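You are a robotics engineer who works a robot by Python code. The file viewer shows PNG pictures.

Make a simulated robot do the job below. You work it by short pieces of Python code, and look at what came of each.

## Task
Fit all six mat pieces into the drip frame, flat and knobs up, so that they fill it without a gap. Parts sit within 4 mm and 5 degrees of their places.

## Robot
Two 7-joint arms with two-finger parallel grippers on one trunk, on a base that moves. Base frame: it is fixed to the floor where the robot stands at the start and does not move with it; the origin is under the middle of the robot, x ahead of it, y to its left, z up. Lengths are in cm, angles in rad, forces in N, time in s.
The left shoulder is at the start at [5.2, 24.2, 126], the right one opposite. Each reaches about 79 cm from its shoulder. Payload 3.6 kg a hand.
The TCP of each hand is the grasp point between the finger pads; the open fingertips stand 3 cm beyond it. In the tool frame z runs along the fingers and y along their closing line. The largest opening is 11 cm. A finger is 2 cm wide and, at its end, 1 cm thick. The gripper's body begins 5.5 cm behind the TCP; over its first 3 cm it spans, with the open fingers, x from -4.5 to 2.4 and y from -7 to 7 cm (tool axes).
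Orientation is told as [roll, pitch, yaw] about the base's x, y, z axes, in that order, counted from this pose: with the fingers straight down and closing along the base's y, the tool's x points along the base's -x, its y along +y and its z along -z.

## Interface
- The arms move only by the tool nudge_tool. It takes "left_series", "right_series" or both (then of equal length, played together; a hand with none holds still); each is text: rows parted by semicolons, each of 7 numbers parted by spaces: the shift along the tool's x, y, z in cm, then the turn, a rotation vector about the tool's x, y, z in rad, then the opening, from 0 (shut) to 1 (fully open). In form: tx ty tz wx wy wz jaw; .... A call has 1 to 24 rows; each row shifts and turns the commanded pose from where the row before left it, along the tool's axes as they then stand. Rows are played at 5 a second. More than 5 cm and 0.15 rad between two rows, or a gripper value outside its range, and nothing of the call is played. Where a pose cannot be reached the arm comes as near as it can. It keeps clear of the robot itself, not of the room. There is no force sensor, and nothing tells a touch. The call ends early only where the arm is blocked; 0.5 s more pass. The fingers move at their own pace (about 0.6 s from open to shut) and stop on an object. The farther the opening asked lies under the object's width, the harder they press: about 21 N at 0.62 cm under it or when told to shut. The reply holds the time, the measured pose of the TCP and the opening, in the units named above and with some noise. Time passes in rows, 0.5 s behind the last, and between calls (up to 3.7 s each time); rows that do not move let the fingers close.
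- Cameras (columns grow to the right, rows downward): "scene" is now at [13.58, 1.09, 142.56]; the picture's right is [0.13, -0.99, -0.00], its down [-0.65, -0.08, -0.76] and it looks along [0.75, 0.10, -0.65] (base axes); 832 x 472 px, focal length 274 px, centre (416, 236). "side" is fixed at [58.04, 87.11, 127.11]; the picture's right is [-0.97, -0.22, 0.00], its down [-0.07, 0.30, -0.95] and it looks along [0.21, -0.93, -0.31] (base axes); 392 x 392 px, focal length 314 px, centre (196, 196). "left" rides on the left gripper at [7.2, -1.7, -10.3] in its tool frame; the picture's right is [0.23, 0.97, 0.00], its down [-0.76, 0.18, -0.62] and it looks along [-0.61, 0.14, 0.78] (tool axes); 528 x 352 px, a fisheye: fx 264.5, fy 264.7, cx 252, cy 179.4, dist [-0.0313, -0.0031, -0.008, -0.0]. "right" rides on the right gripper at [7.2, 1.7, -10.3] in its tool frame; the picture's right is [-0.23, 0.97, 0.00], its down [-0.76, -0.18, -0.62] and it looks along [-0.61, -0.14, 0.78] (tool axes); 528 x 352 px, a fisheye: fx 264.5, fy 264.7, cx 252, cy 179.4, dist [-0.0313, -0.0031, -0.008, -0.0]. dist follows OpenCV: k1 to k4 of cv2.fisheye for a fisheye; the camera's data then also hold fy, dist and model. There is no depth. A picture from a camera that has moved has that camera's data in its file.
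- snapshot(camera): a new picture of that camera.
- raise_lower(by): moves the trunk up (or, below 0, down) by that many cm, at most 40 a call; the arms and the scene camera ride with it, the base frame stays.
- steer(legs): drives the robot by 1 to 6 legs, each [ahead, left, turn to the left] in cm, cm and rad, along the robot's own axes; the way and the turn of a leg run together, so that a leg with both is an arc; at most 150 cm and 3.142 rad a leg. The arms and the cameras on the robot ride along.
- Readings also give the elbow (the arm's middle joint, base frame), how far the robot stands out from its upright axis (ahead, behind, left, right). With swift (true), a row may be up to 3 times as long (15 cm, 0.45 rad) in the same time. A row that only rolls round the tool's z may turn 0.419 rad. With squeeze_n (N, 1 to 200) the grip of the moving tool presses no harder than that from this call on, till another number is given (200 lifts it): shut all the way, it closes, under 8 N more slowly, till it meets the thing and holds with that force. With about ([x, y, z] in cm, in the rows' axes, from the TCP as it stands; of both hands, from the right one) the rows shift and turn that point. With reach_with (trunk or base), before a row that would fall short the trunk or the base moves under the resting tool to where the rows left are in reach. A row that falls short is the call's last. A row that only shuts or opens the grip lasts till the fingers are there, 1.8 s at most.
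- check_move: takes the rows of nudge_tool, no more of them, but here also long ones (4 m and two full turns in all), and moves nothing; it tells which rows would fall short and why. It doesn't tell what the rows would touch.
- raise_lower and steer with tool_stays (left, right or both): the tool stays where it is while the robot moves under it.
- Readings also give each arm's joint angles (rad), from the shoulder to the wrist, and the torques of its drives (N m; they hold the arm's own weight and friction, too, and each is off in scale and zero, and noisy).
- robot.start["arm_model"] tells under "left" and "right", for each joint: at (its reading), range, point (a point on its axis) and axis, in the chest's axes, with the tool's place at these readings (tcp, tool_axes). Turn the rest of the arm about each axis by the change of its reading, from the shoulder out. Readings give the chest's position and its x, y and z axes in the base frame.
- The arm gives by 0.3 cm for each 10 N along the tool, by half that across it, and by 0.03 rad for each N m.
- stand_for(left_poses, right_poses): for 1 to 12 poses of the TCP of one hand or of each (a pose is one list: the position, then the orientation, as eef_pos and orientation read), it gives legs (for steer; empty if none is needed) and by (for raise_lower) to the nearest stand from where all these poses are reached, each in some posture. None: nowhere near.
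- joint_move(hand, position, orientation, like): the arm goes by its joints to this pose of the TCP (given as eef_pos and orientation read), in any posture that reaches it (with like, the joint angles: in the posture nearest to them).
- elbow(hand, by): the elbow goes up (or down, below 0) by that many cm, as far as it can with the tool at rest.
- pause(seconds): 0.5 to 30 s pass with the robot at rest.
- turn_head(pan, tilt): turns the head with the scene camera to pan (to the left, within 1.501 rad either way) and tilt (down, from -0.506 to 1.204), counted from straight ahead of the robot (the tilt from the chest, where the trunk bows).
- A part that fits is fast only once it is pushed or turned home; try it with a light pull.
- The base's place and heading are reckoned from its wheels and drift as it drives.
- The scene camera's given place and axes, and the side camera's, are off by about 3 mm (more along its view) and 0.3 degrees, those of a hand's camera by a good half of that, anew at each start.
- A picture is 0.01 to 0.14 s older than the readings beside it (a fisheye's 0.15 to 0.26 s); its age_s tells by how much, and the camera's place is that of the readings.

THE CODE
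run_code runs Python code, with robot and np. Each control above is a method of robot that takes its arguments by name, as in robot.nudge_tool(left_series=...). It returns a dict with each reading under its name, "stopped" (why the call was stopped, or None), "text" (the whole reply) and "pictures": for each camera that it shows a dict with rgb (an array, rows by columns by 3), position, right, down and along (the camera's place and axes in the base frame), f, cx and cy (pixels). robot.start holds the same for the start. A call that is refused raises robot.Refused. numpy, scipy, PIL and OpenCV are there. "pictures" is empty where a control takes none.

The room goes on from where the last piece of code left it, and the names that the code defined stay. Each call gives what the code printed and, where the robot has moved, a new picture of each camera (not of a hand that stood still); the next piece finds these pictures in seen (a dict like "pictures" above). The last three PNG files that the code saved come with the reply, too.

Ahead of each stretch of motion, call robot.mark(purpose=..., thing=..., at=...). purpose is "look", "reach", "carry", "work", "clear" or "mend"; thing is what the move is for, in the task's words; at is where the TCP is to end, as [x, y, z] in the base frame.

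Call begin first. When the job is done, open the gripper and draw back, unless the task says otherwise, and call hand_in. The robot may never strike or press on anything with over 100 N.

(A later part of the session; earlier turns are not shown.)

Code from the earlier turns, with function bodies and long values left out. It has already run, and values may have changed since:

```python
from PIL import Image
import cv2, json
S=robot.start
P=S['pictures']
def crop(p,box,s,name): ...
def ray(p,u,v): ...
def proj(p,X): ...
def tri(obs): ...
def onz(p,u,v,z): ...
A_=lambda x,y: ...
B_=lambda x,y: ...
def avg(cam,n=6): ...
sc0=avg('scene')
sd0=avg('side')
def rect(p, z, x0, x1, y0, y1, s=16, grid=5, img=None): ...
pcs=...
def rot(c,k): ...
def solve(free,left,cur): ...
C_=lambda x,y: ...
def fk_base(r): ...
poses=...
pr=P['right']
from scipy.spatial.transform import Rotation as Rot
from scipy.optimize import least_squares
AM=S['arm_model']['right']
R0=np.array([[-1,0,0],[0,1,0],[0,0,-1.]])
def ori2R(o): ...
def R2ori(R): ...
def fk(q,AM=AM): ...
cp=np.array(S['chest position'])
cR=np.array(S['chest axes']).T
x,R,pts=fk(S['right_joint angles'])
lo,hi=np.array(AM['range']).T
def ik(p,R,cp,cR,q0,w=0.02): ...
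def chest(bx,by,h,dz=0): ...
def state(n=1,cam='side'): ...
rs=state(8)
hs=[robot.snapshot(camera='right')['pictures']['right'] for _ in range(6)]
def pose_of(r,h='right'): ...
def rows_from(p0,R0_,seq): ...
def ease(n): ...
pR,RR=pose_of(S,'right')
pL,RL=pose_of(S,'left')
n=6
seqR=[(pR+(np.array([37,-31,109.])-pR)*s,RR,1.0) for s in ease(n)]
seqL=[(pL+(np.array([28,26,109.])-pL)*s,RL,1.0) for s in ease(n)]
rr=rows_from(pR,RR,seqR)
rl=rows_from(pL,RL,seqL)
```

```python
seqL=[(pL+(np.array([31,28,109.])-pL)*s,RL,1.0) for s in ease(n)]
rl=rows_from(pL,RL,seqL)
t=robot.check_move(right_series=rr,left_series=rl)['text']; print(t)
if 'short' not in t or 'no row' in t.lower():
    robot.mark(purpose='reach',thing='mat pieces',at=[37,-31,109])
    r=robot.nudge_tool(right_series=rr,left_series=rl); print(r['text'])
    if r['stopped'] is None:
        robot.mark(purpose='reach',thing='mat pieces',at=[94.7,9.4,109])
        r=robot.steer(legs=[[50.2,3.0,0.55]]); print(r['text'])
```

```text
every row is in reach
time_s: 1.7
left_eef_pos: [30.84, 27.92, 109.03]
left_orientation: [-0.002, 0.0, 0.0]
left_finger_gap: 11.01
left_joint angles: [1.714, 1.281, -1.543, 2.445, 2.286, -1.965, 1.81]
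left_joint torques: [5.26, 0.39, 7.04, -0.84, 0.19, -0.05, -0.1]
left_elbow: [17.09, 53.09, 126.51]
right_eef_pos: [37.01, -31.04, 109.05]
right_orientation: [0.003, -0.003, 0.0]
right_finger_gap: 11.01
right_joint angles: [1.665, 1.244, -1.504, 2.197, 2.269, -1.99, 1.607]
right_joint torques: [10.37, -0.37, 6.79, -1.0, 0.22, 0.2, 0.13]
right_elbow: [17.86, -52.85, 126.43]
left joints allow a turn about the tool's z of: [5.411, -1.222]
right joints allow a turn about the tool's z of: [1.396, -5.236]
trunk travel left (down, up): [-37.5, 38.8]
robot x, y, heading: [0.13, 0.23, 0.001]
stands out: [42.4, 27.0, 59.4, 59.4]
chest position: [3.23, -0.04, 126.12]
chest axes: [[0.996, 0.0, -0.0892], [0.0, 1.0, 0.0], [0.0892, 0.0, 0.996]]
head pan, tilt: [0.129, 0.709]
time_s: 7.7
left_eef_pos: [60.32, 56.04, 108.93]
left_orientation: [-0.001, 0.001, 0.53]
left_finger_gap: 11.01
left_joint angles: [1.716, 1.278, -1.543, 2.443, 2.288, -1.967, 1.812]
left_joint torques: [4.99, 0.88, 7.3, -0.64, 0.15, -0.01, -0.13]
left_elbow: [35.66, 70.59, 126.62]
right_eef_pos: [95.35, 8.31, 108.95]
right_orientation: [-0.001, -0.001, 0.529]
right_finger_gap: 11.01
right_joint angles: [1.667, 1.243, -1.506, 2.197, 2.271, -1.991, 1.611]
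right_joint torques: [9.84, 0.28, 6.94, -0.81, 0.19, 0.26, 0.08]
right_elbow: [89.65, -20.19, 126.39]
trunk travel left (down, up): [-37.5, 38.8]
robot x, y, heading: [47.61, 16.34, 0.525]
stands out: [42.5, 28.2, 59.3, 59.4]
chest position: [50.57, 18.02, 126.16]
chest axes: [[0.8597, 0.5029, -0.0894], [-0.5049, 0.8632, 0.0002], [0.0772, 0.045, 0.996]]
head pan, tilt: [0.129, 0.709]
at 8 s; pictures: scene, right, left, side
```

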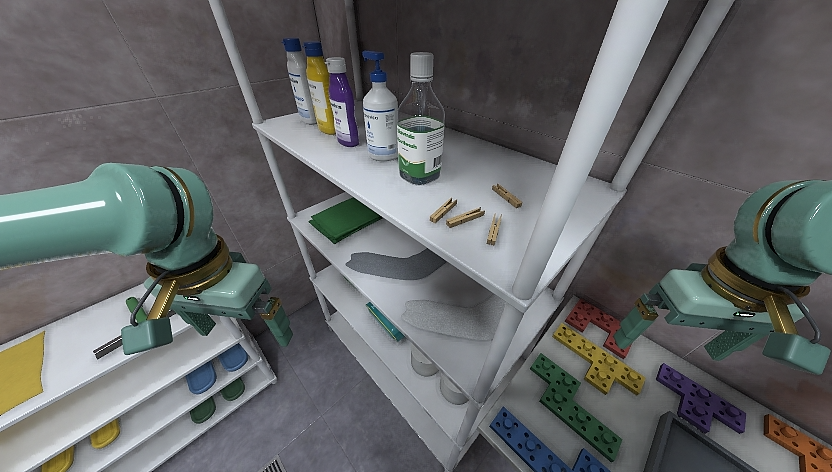

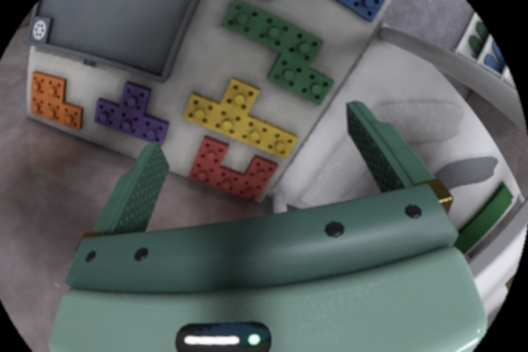

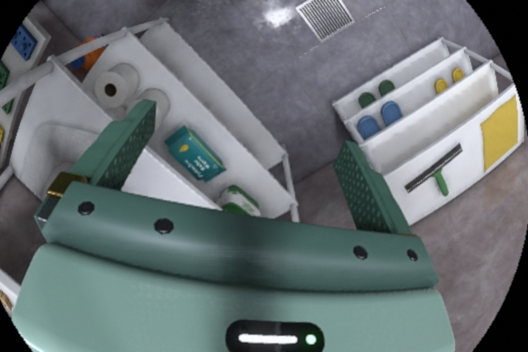

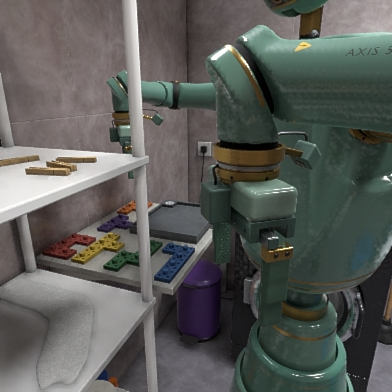

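```python
robot.mark(purpose='look',thing='mat pieces and drip frame',at=[95.35,8.31,108.95])
r=robot.turn_head(pan=-1.15,tilt=0.95); print(r['text'])
last=r
views=[]
def grab(cam='right',n=8):
    p=avg(cam,n); p['r']={k:v for k,v in last.items() if k not in('pictures','text')}; return p
h0=grab(); views.append(h0); s1=grab('scene',6)
Image.fromarray(rect(h0,83.6,68,128,-40,32)).save('a.png')
Image.fromarray(rect(s1,83.6,68,128,-40,32)).save('b.png')
```

```text
time_s: 9.5
left_eef_pos: [60.27, 56.03, 108.94]
left_orientation: [-0.001, -0.001, 0.53]
left_finger_gap: 11.01
left_joint angles: [1.716, 1.278, -1.543, 2.443, 2.288, -1.967, 1.812]
left_joint torques: [4.86, 0.75, 7.25, -0.55, 0.04, 0.03, -0.14]
left_elbow: [35.3, 70.92, 126.63]
right_eef_pos: [95.3, 8.3, 108.97]
right_orientation: [-0.001, -0.002, 0.529]
right_finger_gap: 11.01
right_joint angles: [1.667, 1.243, -1.506, 2.197, 2.271, -1.991, 1.611]
right_joint torques: [9.86, -0.08, 6.99, -0.84, 0.16, 0.27, 0.11]
right_elbow: [89.65, -20.19, 126.39]
trunk travel left (down, up): [-37.5, 38.8]
robot x, y, heading: [47.6, 16.33, 0.525]
stands out: [42.4, 28.2, 59.4, 59.4]
chest position: [50.51, 18.02, 126.13]
chest axes: [[0.8598, 0.5028, -0.089], [-0.5048, 0.8632, 0.0], [0.0769, 0.0449, 0.996]]
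head pan, tilt: [-1.148, 0.948]
at 10 s; pictures: scene, side, a.png, b.png
```

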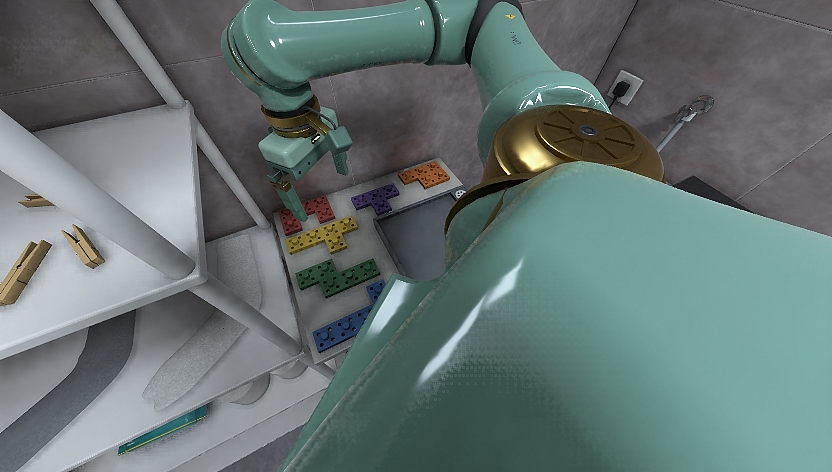

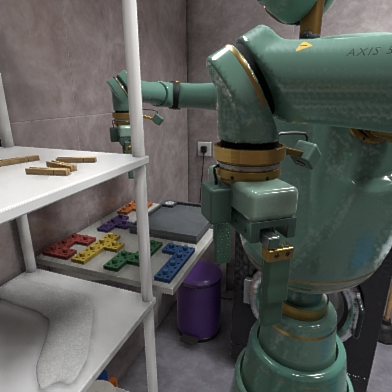

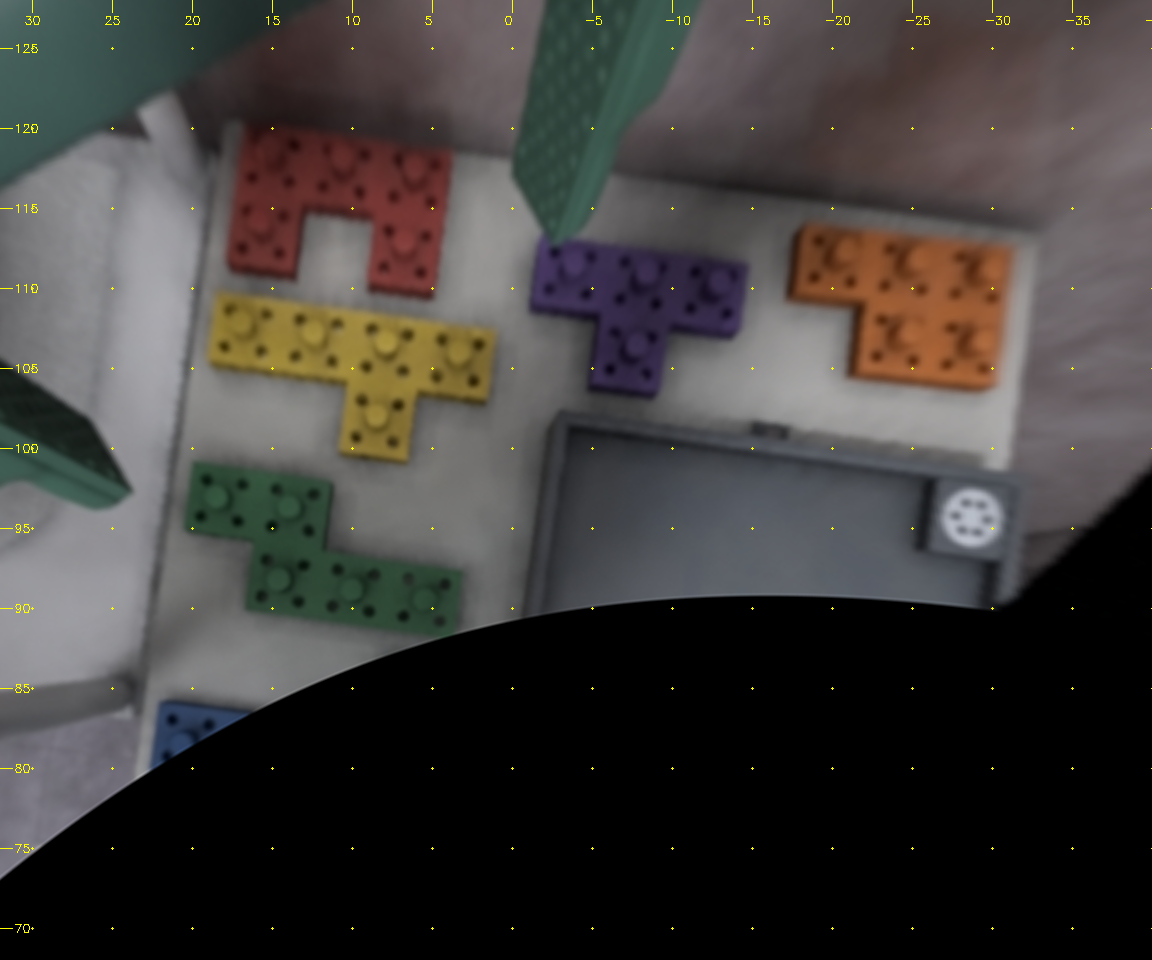

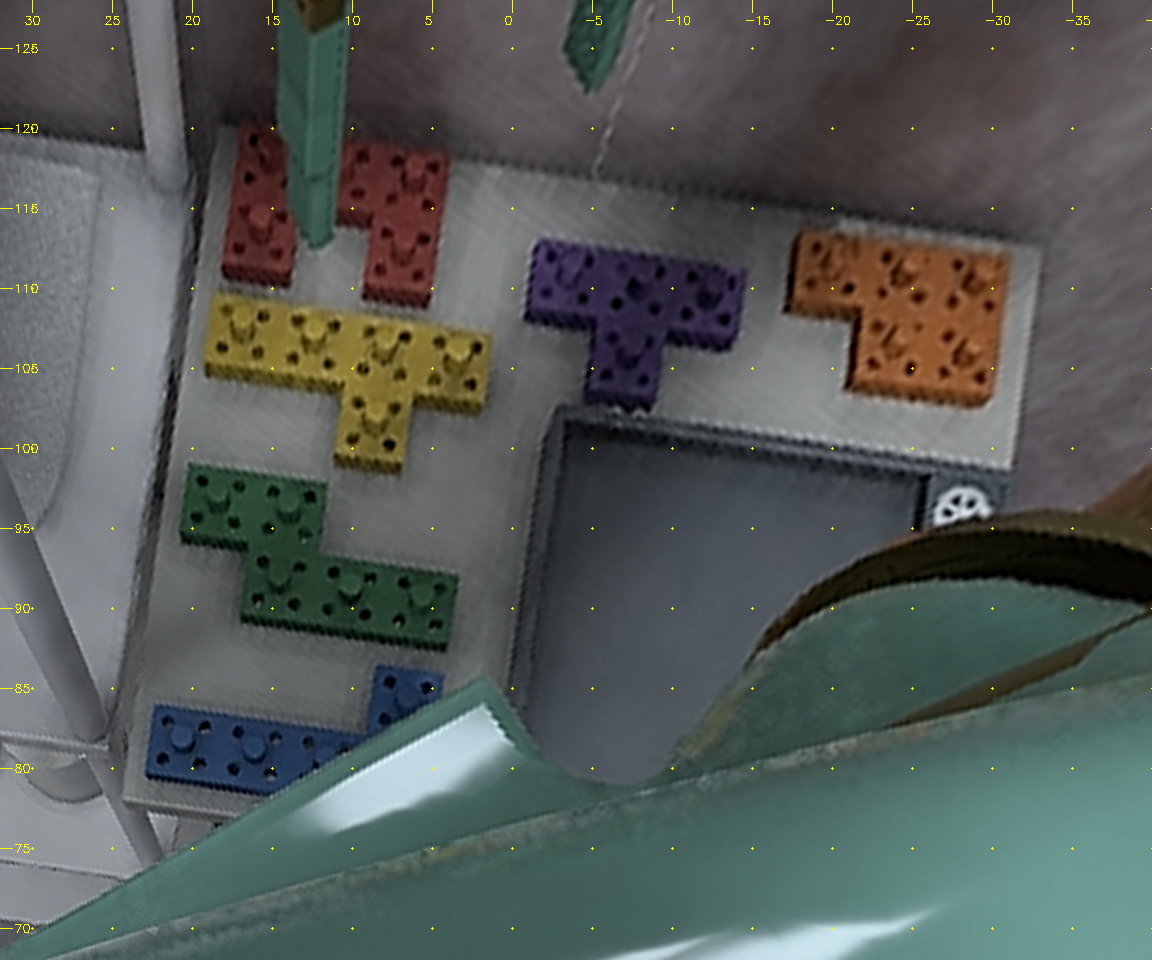

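```python
def Ryaw(yaw,tilt=0.0):
    # tilt>0: fingers lean along -tool x (away from the hand camera)
    return Rot.from_euler('z',yaw).as_matrix()@R0@Rot.from_euler('y',-tilt).as_matrix()
def yaw_of(R,near=0):
    y=np.arctan2(-R[0,1],R[1,1]); return y+2*np.pi*np.round((near-y)/(2*np.pi))
cur={'yaw':0.529,'jaw':1.0}
def line(p0,y0,p1,y1,j0,j1,n=None,t0=0,t1=0,vmax=3.5):
    p0=np.array(p0,float); p1=np.array(p1,float)
    if n is None: n=int(np.ceil(max(np.linalg.norm(p1-p0)/vmax*1.25,abs(y1-y0)/0.145*1.0,2)))
    ss=ease(n) if abs(y1-y0)/n*1.25<0.145 else np.arange(1,n+1)/n
    return [(p0+(p1-p0)*s,Ryaw(y0+(y1-y0)*s,t0+(t1-t0)*s),j0+(j1-j0)*s) for s in ss]
def play(seq,check=True,**kw):
    global last
    p,R=pose_of(last); rows=rows_from(p,R,seq)
    if check:
        t=robot.check_move(right_series=rows)['text']
        if 'every row' not in t: print('CHECK',t); return None
    last=robot.nudge_tool(right_series=rows,**kw)
    p,R=pose_of(last); cur['jaw']=seq[-1][2]
    e=Rot.from_matrix(R@seq[-1][1].T).as_rotvec()
    print('t',last['time_s'],'pos',p,'err',np.round(p-seq[-1][0],2),np.round(e,3),'gap',last['right_finger_gap'],'q',last['right_joint angles'],'stopped',last['stopped'],'chest',last['chest position'])
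    return last
robot.mark(purpose='reach',thing='blue L mat piece',at=[81,12.7,93])
p,_=pose_of(last)
play(line(p,0.529,[88,9,101],1.8,1.0,0.85))
h1=grab(); views.append(h1)
play(line(pose_of(last)[0],1.8,[81,12.7,93],3.01,0.85,0.7))
h2=grab(); views.append(h2)
Image.fromarray(h1['rgb']).resize((1056,704),Image.BICUBIC).save('a.png')
Image.fromarray(h2['rgb']).resize((1584,1056),Image.BICUBIC).save('b.png')
```

```text
t 12.2 pos [ 88.03   9.03 101.1 ] err [0.03 0.03 0.1 ] [-0.001  0.004 -0.001] gap 9.42 q [1.332, 1.218, -1.459, 2.417, 1.939, -1.848, 0.513] stopped None chest [50.51, 18.02, 126.13]
t 14.9 pos [80.93 12.65 92.85] err [-0.07 -0.05 -0.15] [ 0.    -0.006  0.003] gap 7.71 q [1.07, 0.974, -1.557, 2.443, 1.571, -1.843, -0.421] stopped None chest [50.51, 18.03, 126.13]
at 15 s; pictures: scene, right, side, a.png, b.png
```

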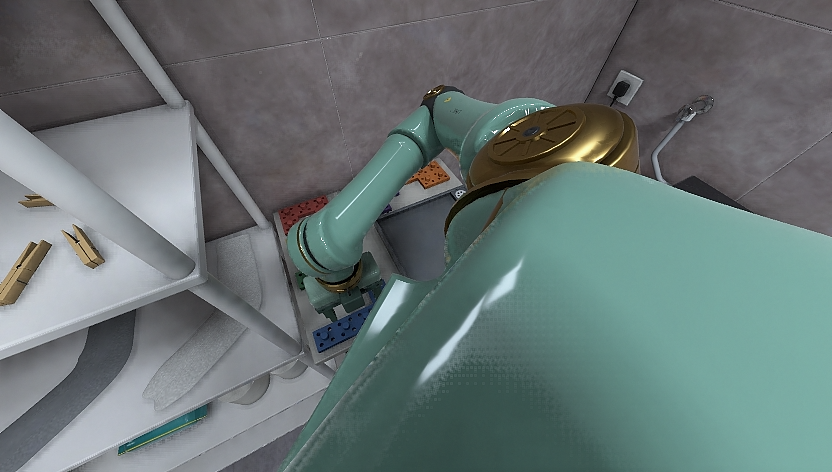

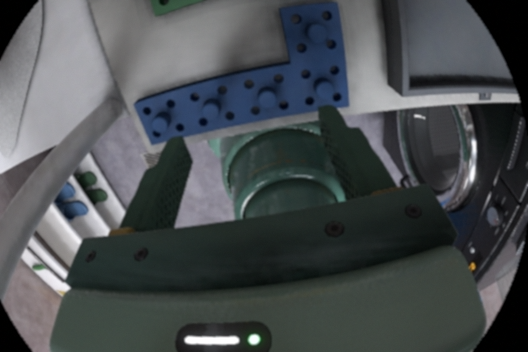

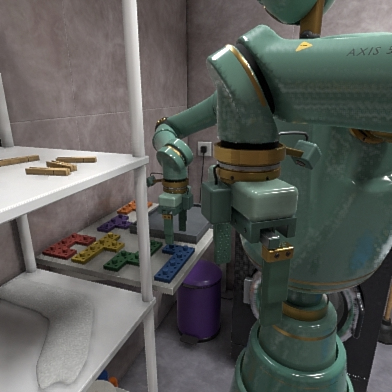

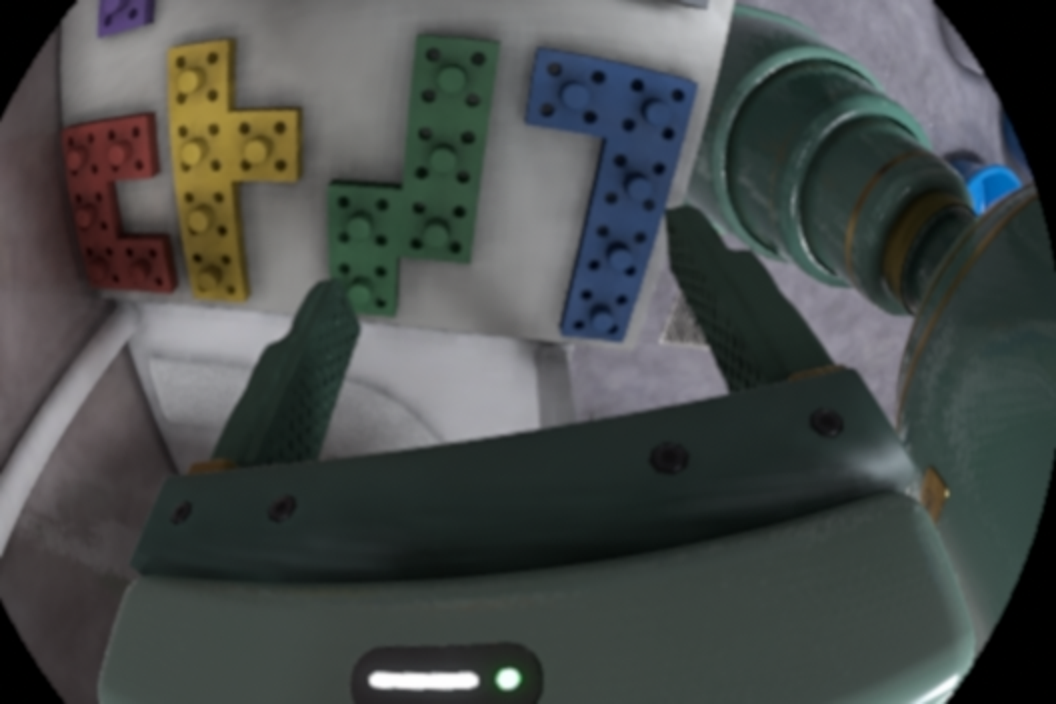

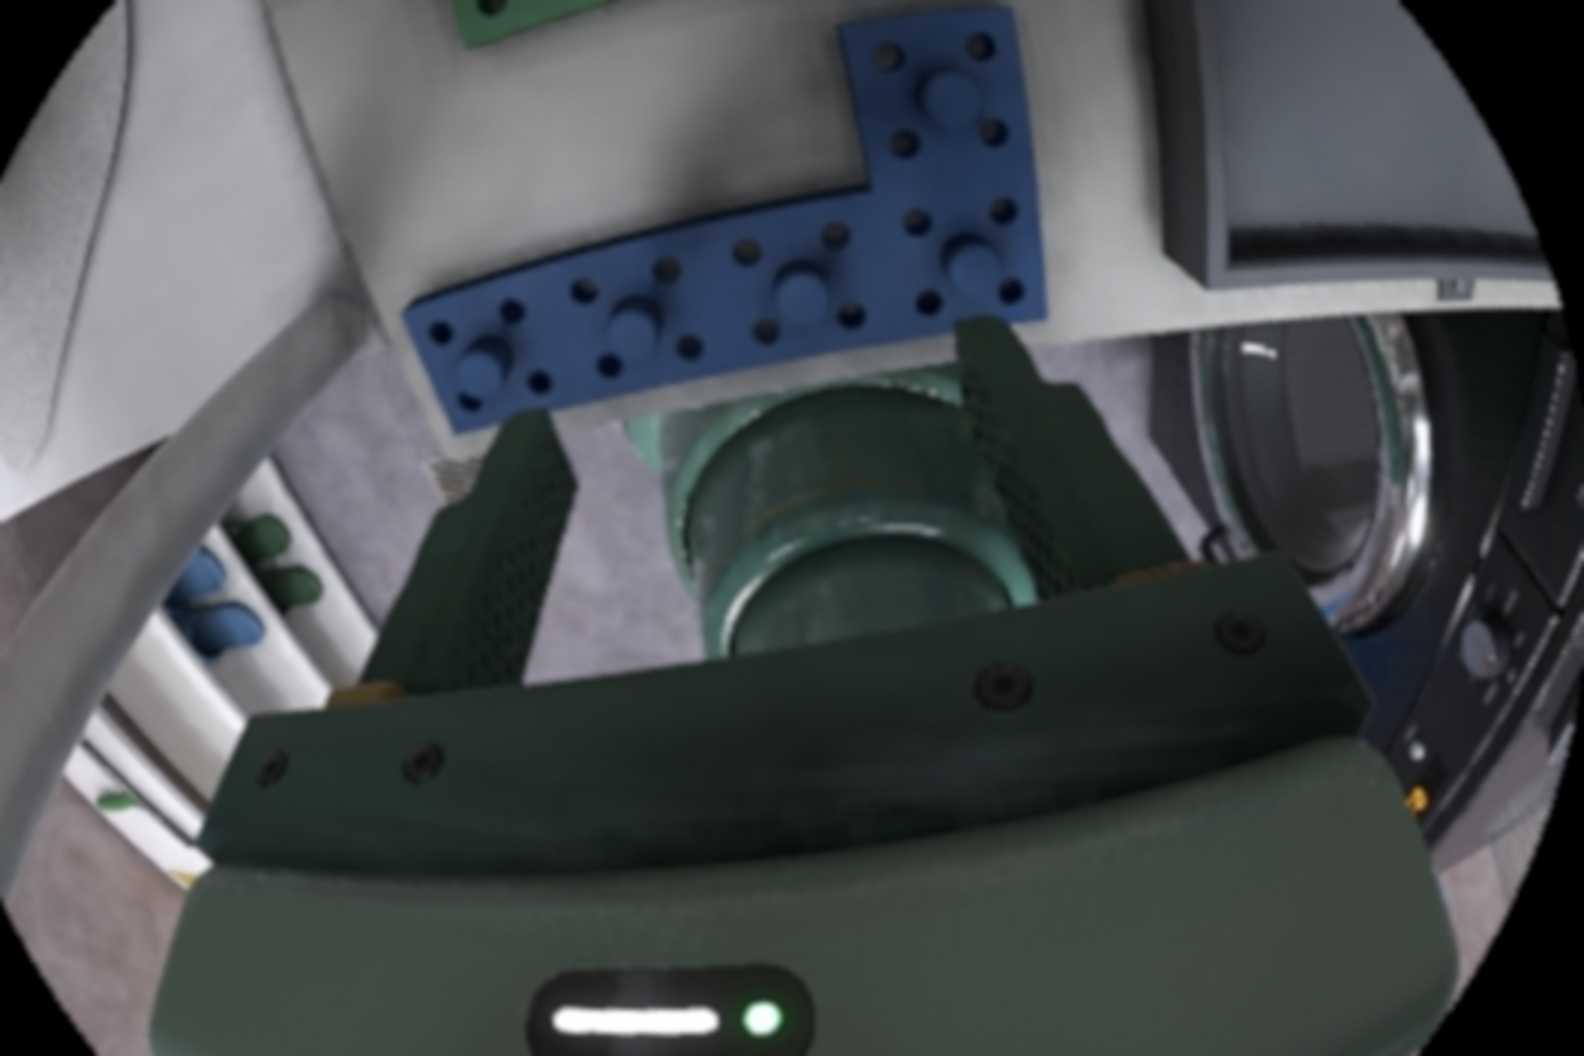

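```python
def camT(p): return np.array(p['position']),np.array([p['right'],p['down'],p['along']]).T
for v in views:
    tp,tR=pose_of(v['r']); c,Rc=camT(v); print(np.round(tR.T@(c-tp),3),np.round((tR.T@Rc).T.ravel(),4))
PITCH=4.5; HO=1.22; ZT=83.6
def cell2w(ps,uv,z):
    # piece frame: u to the right (-y at th=0), v ahead (+x); ps=(x,y,th) of cell (0,0)
    uv=np.asarray(uv,float); c,s=np.cos(ps[2]),np.sin(ps[2])
    return np.stack([ps[0]+uv[...,1]*c+uv[...,0]*s, ps[1]+uv[...,1]*s-uv[...,0]*c, np.full(uv.shape[:-1],z)],-1)
def holes(n,pitch=None,ho=None):
    pitch=pitch or PITCH; ho=ho or HO
    return np.array([(a*pitch+i*ho,b*pitch+j*ho) for a,b in pcs[n] for i in(-1,1) for j in(-1,1)])
def sample(p,W,img=None):
    uv=(proj(p,W)-0.5).astype(np.float32)
    return cv2.remap(np.ascontiguousarray(p['rgb'] if img is None else img).astype(np.float32),uv[...,0],uv[...,1],cv2.INTER_CUBIC)
PP={'red':[113.6,15.4,-0.125],'yellow':[103.0,17.4,-0.125],'green':[92.4,18.9,-0.125],'blue':[81.6,20.1,-0.125],'purple':[106.6,-2.7,-0.125],'orange':[107.4,-19.2,-0.125]}
def overlay(p,s=3,sets=(),name='a.png',box=None):
    im=np.array(Image.fromarray(p['rgb']).resize((p['rgb'].shape[1]*s,p['rgb'].shape[0]*s),Image.BICUBIC))
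    for W,col in sets:
        for u,v in (proj(p,W) if W.shape[-1]==3 else W).reshape(-1,2): 
            if abs(u)<2000 and abs(v)<2000: cv2.circle(im,(int(u*s),int(v*s)),1,col,-1)
    if box: im=im[box[1]*s:box[3]*s,box[0]*s:box[2]*s]
    Image.fromarray(im).save(name)
for v,nm in zip(views,'abc'):
    overlay(v,3,[(cell2w(PP[n],holes(n),ZT),(255,255,255)) for n in PP],nm+'.png',box=(0,0,528,220))
```

```text
[  7.368   1.656 -10.426] [-2.256e-01  9.742e-01  4.000e-04 -7.610e-01 -1.759e-01 -6.243e-01
 -6.082e-01 -1.411e-01  7.812e-01]
[  7.083   1.769 -10.383] [-2.286e-01  9.735e-01  5.000e-04 -7.613e-01 -1.784e-01 -6.234e-01
 -6.068e-01 -1.428e-01  7.819e-01]
[  7.371   1.767 -10.438] [-0.2266  0.974   0.0017 -0.7614 -0.1762 -0.6239 -0.6074 -0.1426  0.7815]
at 15 s; pictures: a.png, b.png, c.png
```

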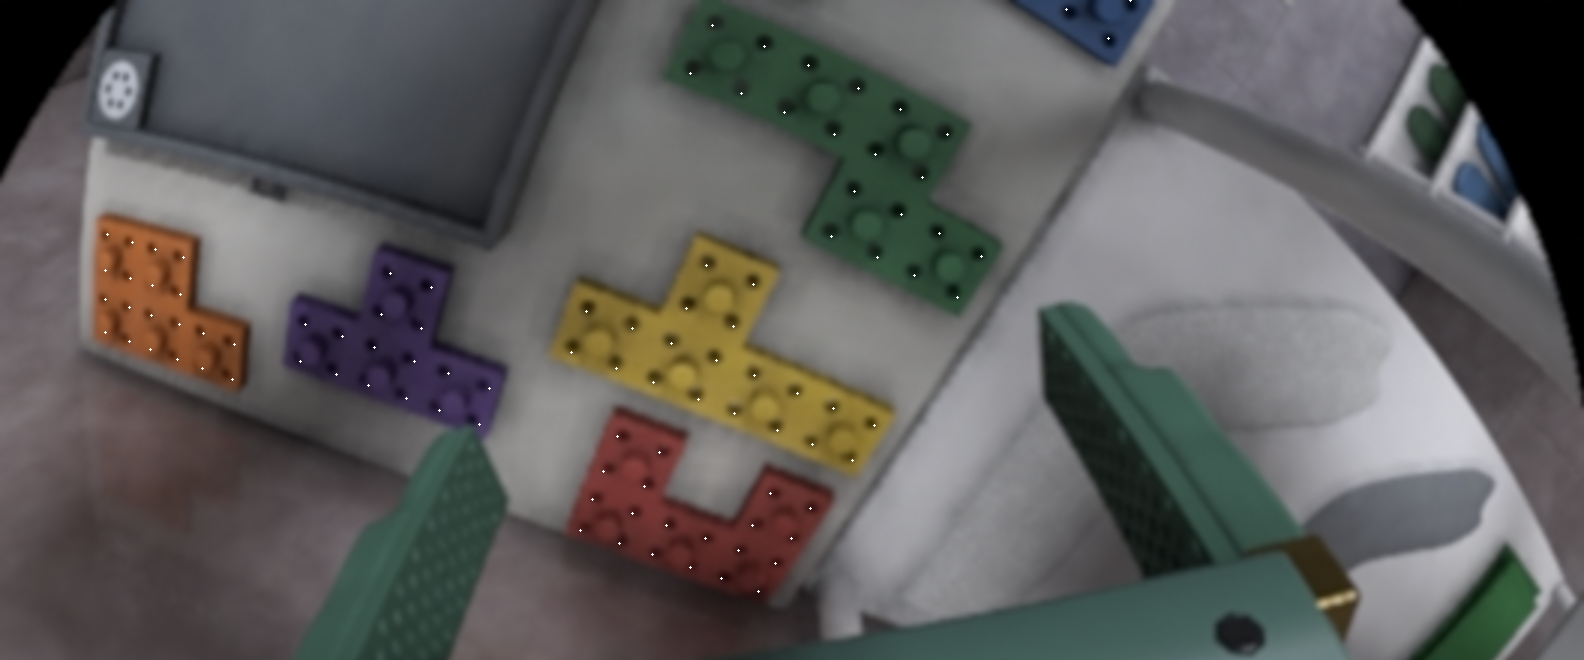

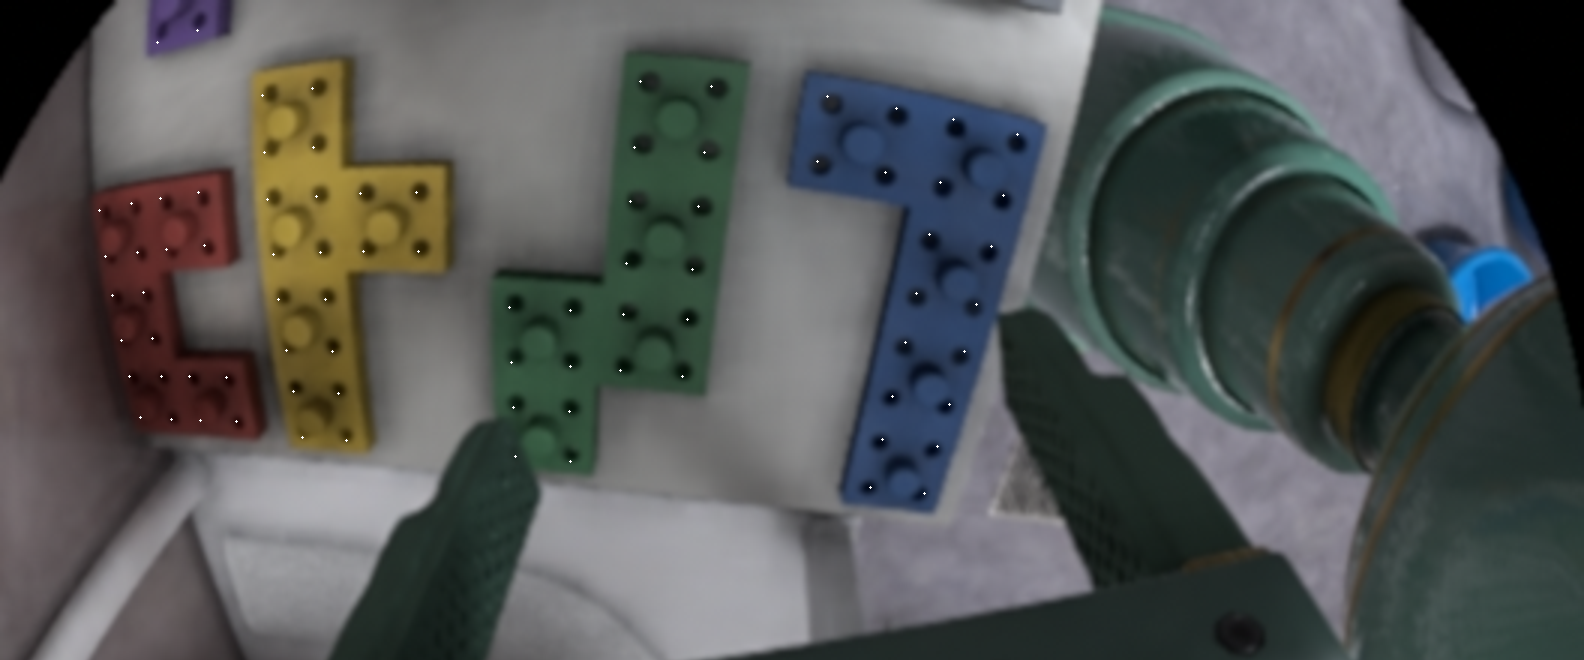

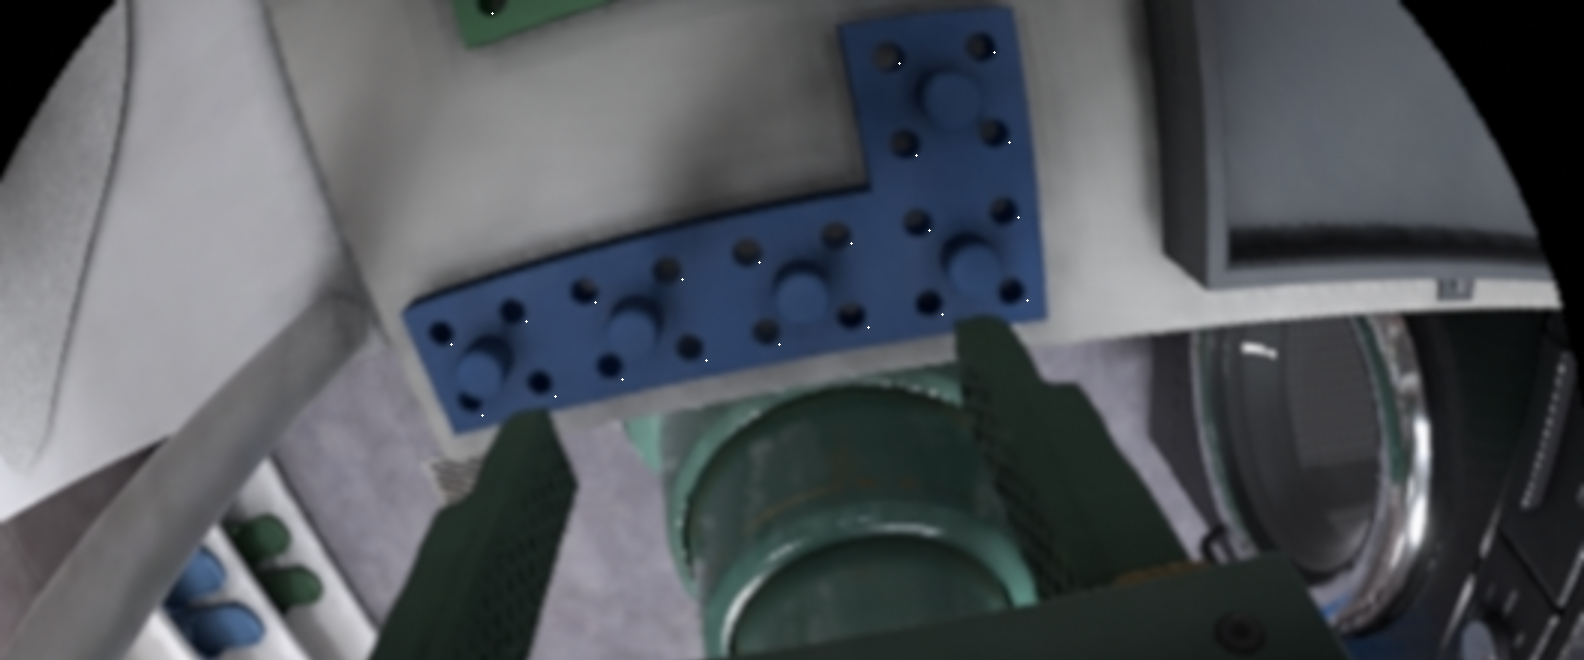

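```python
from scipy import ndimage as ndi
def chroma(a,n):
    R,G,B=a[...,0],a[...,1],a[...,2]
    return {'red':R-G,'yellow':(R+G)/2-B,'green':G-(R+B)/2,'blue':B-R,'purple':(R+B)/2-G,'orange':R-B}[n]
def find_holes(p,n,W,search=0.45,ex=None,ey=None,minc=0.3):
    ex=np.array([1,0,0.]) if ex is None else ex; ey=np.array([0,1,0.]) if ey is None else ey
    st=0.03; m=int((search+0.62)/st); g=np.arange(-m,m+1)*st
    GX,GY=np.meshgrid(g,g,indexing='ij'); kk=np.arange(-19,20)*st; KR=np.hypot(*np.meshgrid(kk,kk))
    kin=(KR<0.27).astype(np.float32); kout=((KR>0.38)&(KR<0.57)).astype(np.float32); kin/=kin.sum(); kout/=kout.sum()
    out=[]
    H,Wd=p['rgb'].shape[:2]
    for i,w in enumerate(W):
        uv=proj(p,w)
        if not(6<uv[0]<Wd-6 and 5<uv[1]<H-6) or (w-p['position'])@p['along']<1: continue
        a=sample(p,w+GX[...,None]*ex+GY[...,None]*ey); c=chroma(a,n).astype(np.float32)
        ci=cv2.filter2D(c,-1,kin); co=cv2.filter2D(c,-1,kout); sc_=co-ci
        sc2=np.where(np.hypot(GX,GY)<=search,sc_,-1e9); k=np.unravel_index(np.argmax(sc2),sc2.shape)
        if np.hypot(GX[k],GY[k])>search-0.04 or co[k]<10: continue
        con=sc_[k]/co[k]
        ring=c[(np.hypot(GX-GX[k],GY-GY[k])>0.45)&(np.hypot(GX-GX[k],GY-GY[k])<0.58)]
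        uni=(np.percentile(ring,90)-np.percentile(ring,5))/co[k]
        if con<minc: continue
        d=[0.5*(sc_[k[0]-1,k[1]]-sc_[k[0]+1,k[1]])/(sc_[k[0]-1,k[1]]-2*sc_[k]+sc_[k[0]+1,k[1]]),0.5*(sc_[k[0],k[1]-1]-sc_[k[0],k[1]+1])/(sc_[k[0],k[1]-1]-2*sc_[k]+sc_[k[0],k[1]+1])]
        X=w+(GX[k]+d[0]*st)*ex+(GY[k]+d[1]*st)*ey
        out.append((i,proj(p,X),con,uni))
    return out
obs=[]
for vi,v in enumerate(views):
    for n in PP:
        o=find_holes(v,n,cell2w(PP[n],holes(n),ZT),search=0.6)
        g=[(vi,n,i,uv) for i,uv,con,uni in o if uni<0.45*con/0.6]
        obs+=g; print(vi,n,len(o),len(g),end=' | ')
print()
def withpose(p,c,Rc):
    q=dict(p); q['position']=c; q['right'],q['down'],q['along']=Rc.T; return q
names=list(PP)
def BA(views,obs,src='cam',sp=0.05,sr=0.001):
    def cams(x):
        out=[]
        for k,v in enumerate(views):
            c,Rc=camT(v) if src=='cam' else toolcam(*pose_of(v['r']))
            c=c+Rc@x[:3]+x[9+3*len(names)+6*k:][:3]; Rc=Rot.from_rotvec(x[9+3*len(names)+6*k:][3:6]).as_matrix()@Rc@Rot.from_rotvec(x[3:6]).as_matrix()
            out.append(withpose(v,c,Rc))
        return out
    def f(x):
        cs=cams(x); Wn={n:cell2w(x[9+3*k:12+3*k],holes(n,x[6],x[7]),x[8]) for k,n in enumerate(names)}
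        e=np.concatenate([proj(cs[vi],Wn[n][i])-uv for vi,n,i,uv in obs])/0.3
        e=e/np.sqrt(np.sqrt(1+e*e/4))
        pv=x[9+3*len(names):].reshape(-1,6)
        return np.r_[e,x[:3]/0.17,x[3:6]/0.003,(pv[:,:3]/sp).ravel(),(pv[:,3:]/sr).ravel()]
    x0=np.r_[np.zeros(6),PITCH,HO,ZT,np.ravel([PP[n] for n in names]),np.zeros(6*len(views))]
    s=least_squares(f,x0,x_scale='jac'); x=s.x; sd_=np.sqrt(np.diag(np.linalg.inv(s.jac.T@s.jac)))
    print(src,'cost',round(s.cost,1),'rms px',np.round(np.sqrt(np.mean(s.fun[:2*len(obs)]**2))*0.3,3),'ext',np.round(x[:3],3),np.round(x[3:6],4),'pitch,ho,z',np.round(x[6:9],3),'sd',np.round(sd_[:9],3))
    print(np.round(x[9:9+3*len(names)].reshape(-1,3),3)); print(np.round(x[9+3*len(names):].reshape(-1,6),4))
    return x,cams(x)
CP=np.array([7.2,1.7,-10.3]); CR=Rot.from_matrix([pose_of(v['r'])[1].T@camT(v)[1] for v in views]).mean().as_matrix()
def toolcam(tp,tR): return tp+tR@CP,tR@CR
xa,ca=BA(views,obs,'cam'); xb,cb=BA(views,obs,'tool')
print(last['pictures']['right']['position'],h2['position'],seen['right']['position'],robot.snapshot(camera='right')['pictures']['right']['position'])
```

```text
0 red 0 0 | 0 yellow 2 2 | 0 green 16 14 | 0 blue 1 1 | 0 purple 0 0 | 0 orange 0 0 | 1 red 0 0 | 1 yellow 7 5 | 1 green 14 11 | 1 blue 18 16 | 1 purple 0 0 | 1 orange 0 0 | 2 red 0 0 | 2 yellow 0 0 | 2 green 0 0 | 2 blue 15 14 | 2 purple 0 0 | 2 orange 0 0 | 
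Traceback (most recent call last):
  File "code13", line 59, in <module>
    xa,ca=BA(views,obs,'cam'); xb,cb=BA(views,obs,'tool')
          ~~^^^^^^^^^^^^^^^^^
  File "code13", line 53, in BA
    s=least_squares(f,x0,x_scale='jac'); x=s.x; sd_=np.sqrt(np.diag(np.linalg.inv(s.jac.T@s.jac)))
                                                                    ~~~~~~~~~~~~~^^^^^^^^^^^^^^^
numpy.linalg.LinAlgError: Singular matrix
at 15 s; pictures: none, as the robot has not moved
```

```python
def chroma(a,n):
    R,G,B=a[...,0],a[...,1],a[...,2]
    return {'red':R,'yellow':(R+G)/2,'green':G,'blue':B,'purple':(R+2*B)/3,'orange':R}[n]
obs=[]
for vi,v in enumerate(views):
    for n in PP:
        o=find_holes(v,n,cell2w(PP[n],holes(n),ZT),search=0.6,minc=0.12)
        g=[(vi,n,i,uv) for i,uv,con,uni in o if uni<0.9*con+0.05]
        obs+=g; print(vi,n,len(o),len(g),end=' | ')
print()
try:
    xa,ca=BA(views,obs,'cam'); xb,cb=BA(views,obs,'tool')
except Exception as e: print(e)
print(last['pictures']['right']['position'] if last['pictures'] else None,h2['position'],seen['right']['position'],robot.snapshot(camera='right')['pictures']['right']['position'])
```

```text
0 red 20 16 | 0 yellow 20 20 | 0 green 20 19 | 0 blue 1 1 | 0 purple 16 15 | 0 orange 15 11 | 1 red 18 11 | 1 yellow 20 19 | 1 green 20 19 | 1 blue 20 20 | 1 purple 2 2 | 1 orange 0 0 | 2 red 0 0 | 2 yellow 0 0 | 2 green 0 0 | 2 blue 17 17 | 2 purple 0 0 | 2 orange 0 0 | 
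cam cost 48.8 rms px 0.151 ext [0.034 0.154 0.113] [ 0.0004 -0.0024  0.0008] pitch,ho,z [ 4.436  1.159 83.733] sd [0.05  0.115 0.138 0.002 0.002 0.002 0.022 0.006 0.217]
[[113.541  15.544  -0.141]
 [103.018  17.28   -0.142]
 [ 92.465  18.78   -0.14 ]
 [ 81.919  20.273  -0.142]
 [106.546  -2.93   -0.137]
 [107.248 -19.484  -0.115]]
[[-0.0104  0.0511 -0.0383  0.0006  0.0004 -0.0001]
 [ 0.0747 -0.0478  0.0493 -0.0004 -0.001  -0.0002]
 [-0.0643 -0.0033 -0.0111  0.      0.0006  0.0001]]
tool cost 46.1 rms px 0.152 ext [0.031 0.066 0.05 ] [-0.0002 -0.0011 -0.0003] pitch,ho,z [ 4.469  1.168 83.424] sd [0.05  0.115 0.138 0.002 0.002 0.002 0.022 0.006 0.216]
[[113.709  15.636  -0.14 ]
 [103.114  17.368  -0.14 ]
 [ 92.487  18.86   -0.138]
 [ 81.855  20.339  -0.14 ]
 [106.693  -2.975  -0.135]
 [107.427 -19.653  -0.114]]
[[-0.0257 -0.0116  0.0102 -0.0001  0.0002  0.0007]
 [ 0.0267  0.0461  0.0212  0.0002 -0.0002 -0.0011]
 [-0.001  -0.0345 -0.0314 -0.0001  0.0001  0.0004]]
None [ 87.95   9.95 103.33] [ 87.95   9.95 103.33] [ 87.95   9.95 103.33]
at 15 s; pictures: none, as the robot has not moved
```

```python
x=(xa+xb)/2; PITCH,HO,ZT=x[6:9]
for k,n in enumerate(names): PP[n]=x[9+3*k:12+3*k].copy()
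def outline(n,clr,step=0.25,pitch=None):
    pitch=pitch or PITCH
    cs=set(pcs[n]) if isinstance(n,str) else set(n); pts=[]; nrm=[]
    for a,b in cs:
        for d in [(1,0),(-1,0),(0,1),(0,-1)]:
            if (a+d[0],b+d[1]) in cs: continue
            t=np.array([-d[1],d[0]])
            for s in np.arange(-1.75,1.76,step):
                pts.append(np.array([a,b])*pitch+np.array(d)*(pitch/2-clr)+t*s); nrm.append(d)
    return np.array(pts),np.array(nrm,float)
def circ(n,r,k=24):
    t=np.arange(k)*2*np.pi/k
    return np.concatenate([np.array(c)*PITCH+r*np.c_[np.cos(t),np.sin(t)] for c in pcs[n]])
def tips(tp,tR,gap):
    pts=[]
    for s in(-1,1):
        for xx in np.linspace(-1,1,9):
            for yy in (0,1): pts.append([xx,s*(gap/2+yy),3])
        for zz in np.linspace(0,3,10):
            for xx in(-1,1): pts.append([xx,s*gap/2,zz])
    return tp+np.array(pts)@tR.T
def bright(p,g=1.6):
    q=dict(p); q['rgb']=(255*(p['rgb']/255.)**(1/g)).astype(np.uint8); return q
v=cb[2]; psb=xb[9+9:12+9]
overlay(bright(v),6,[(cell2w(psb,outline('blue',0.05,pitch=xb[6])[0],xb[8]),(255,255,0)),(cell2w(psb,circ('blue',0.7),xb[8]+1.0),(255,0,0)),(tips(*pose_of(h2['r']),7.71),(255,255,255))],'a.png',box=(120,0,380,200))
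v=cb[0]
overlay(bright(v),6,[(tips(*pose_of(h0['r']),11.01),(255,255,255))],'b.png',box=(120,80,400,200))
v=cb[1]
overlay(bright(v),6,[(cell2w(xb[9+3*k:12+3*k],circ(n,0.7),xb[8]+1.0),(255,0,0)) for k,n in enumerate(names)]+[(cell2w(xb[9+3*k:12+3*k],outline(n,0.05,pitch=xb[6])[0],xb[8]),(255,255,0)) for k,n in enumerate(names)],'c.png',box=(80,10,360,180))
```

```text
at 15 s; pictures: a.png, b.png, c.png
```

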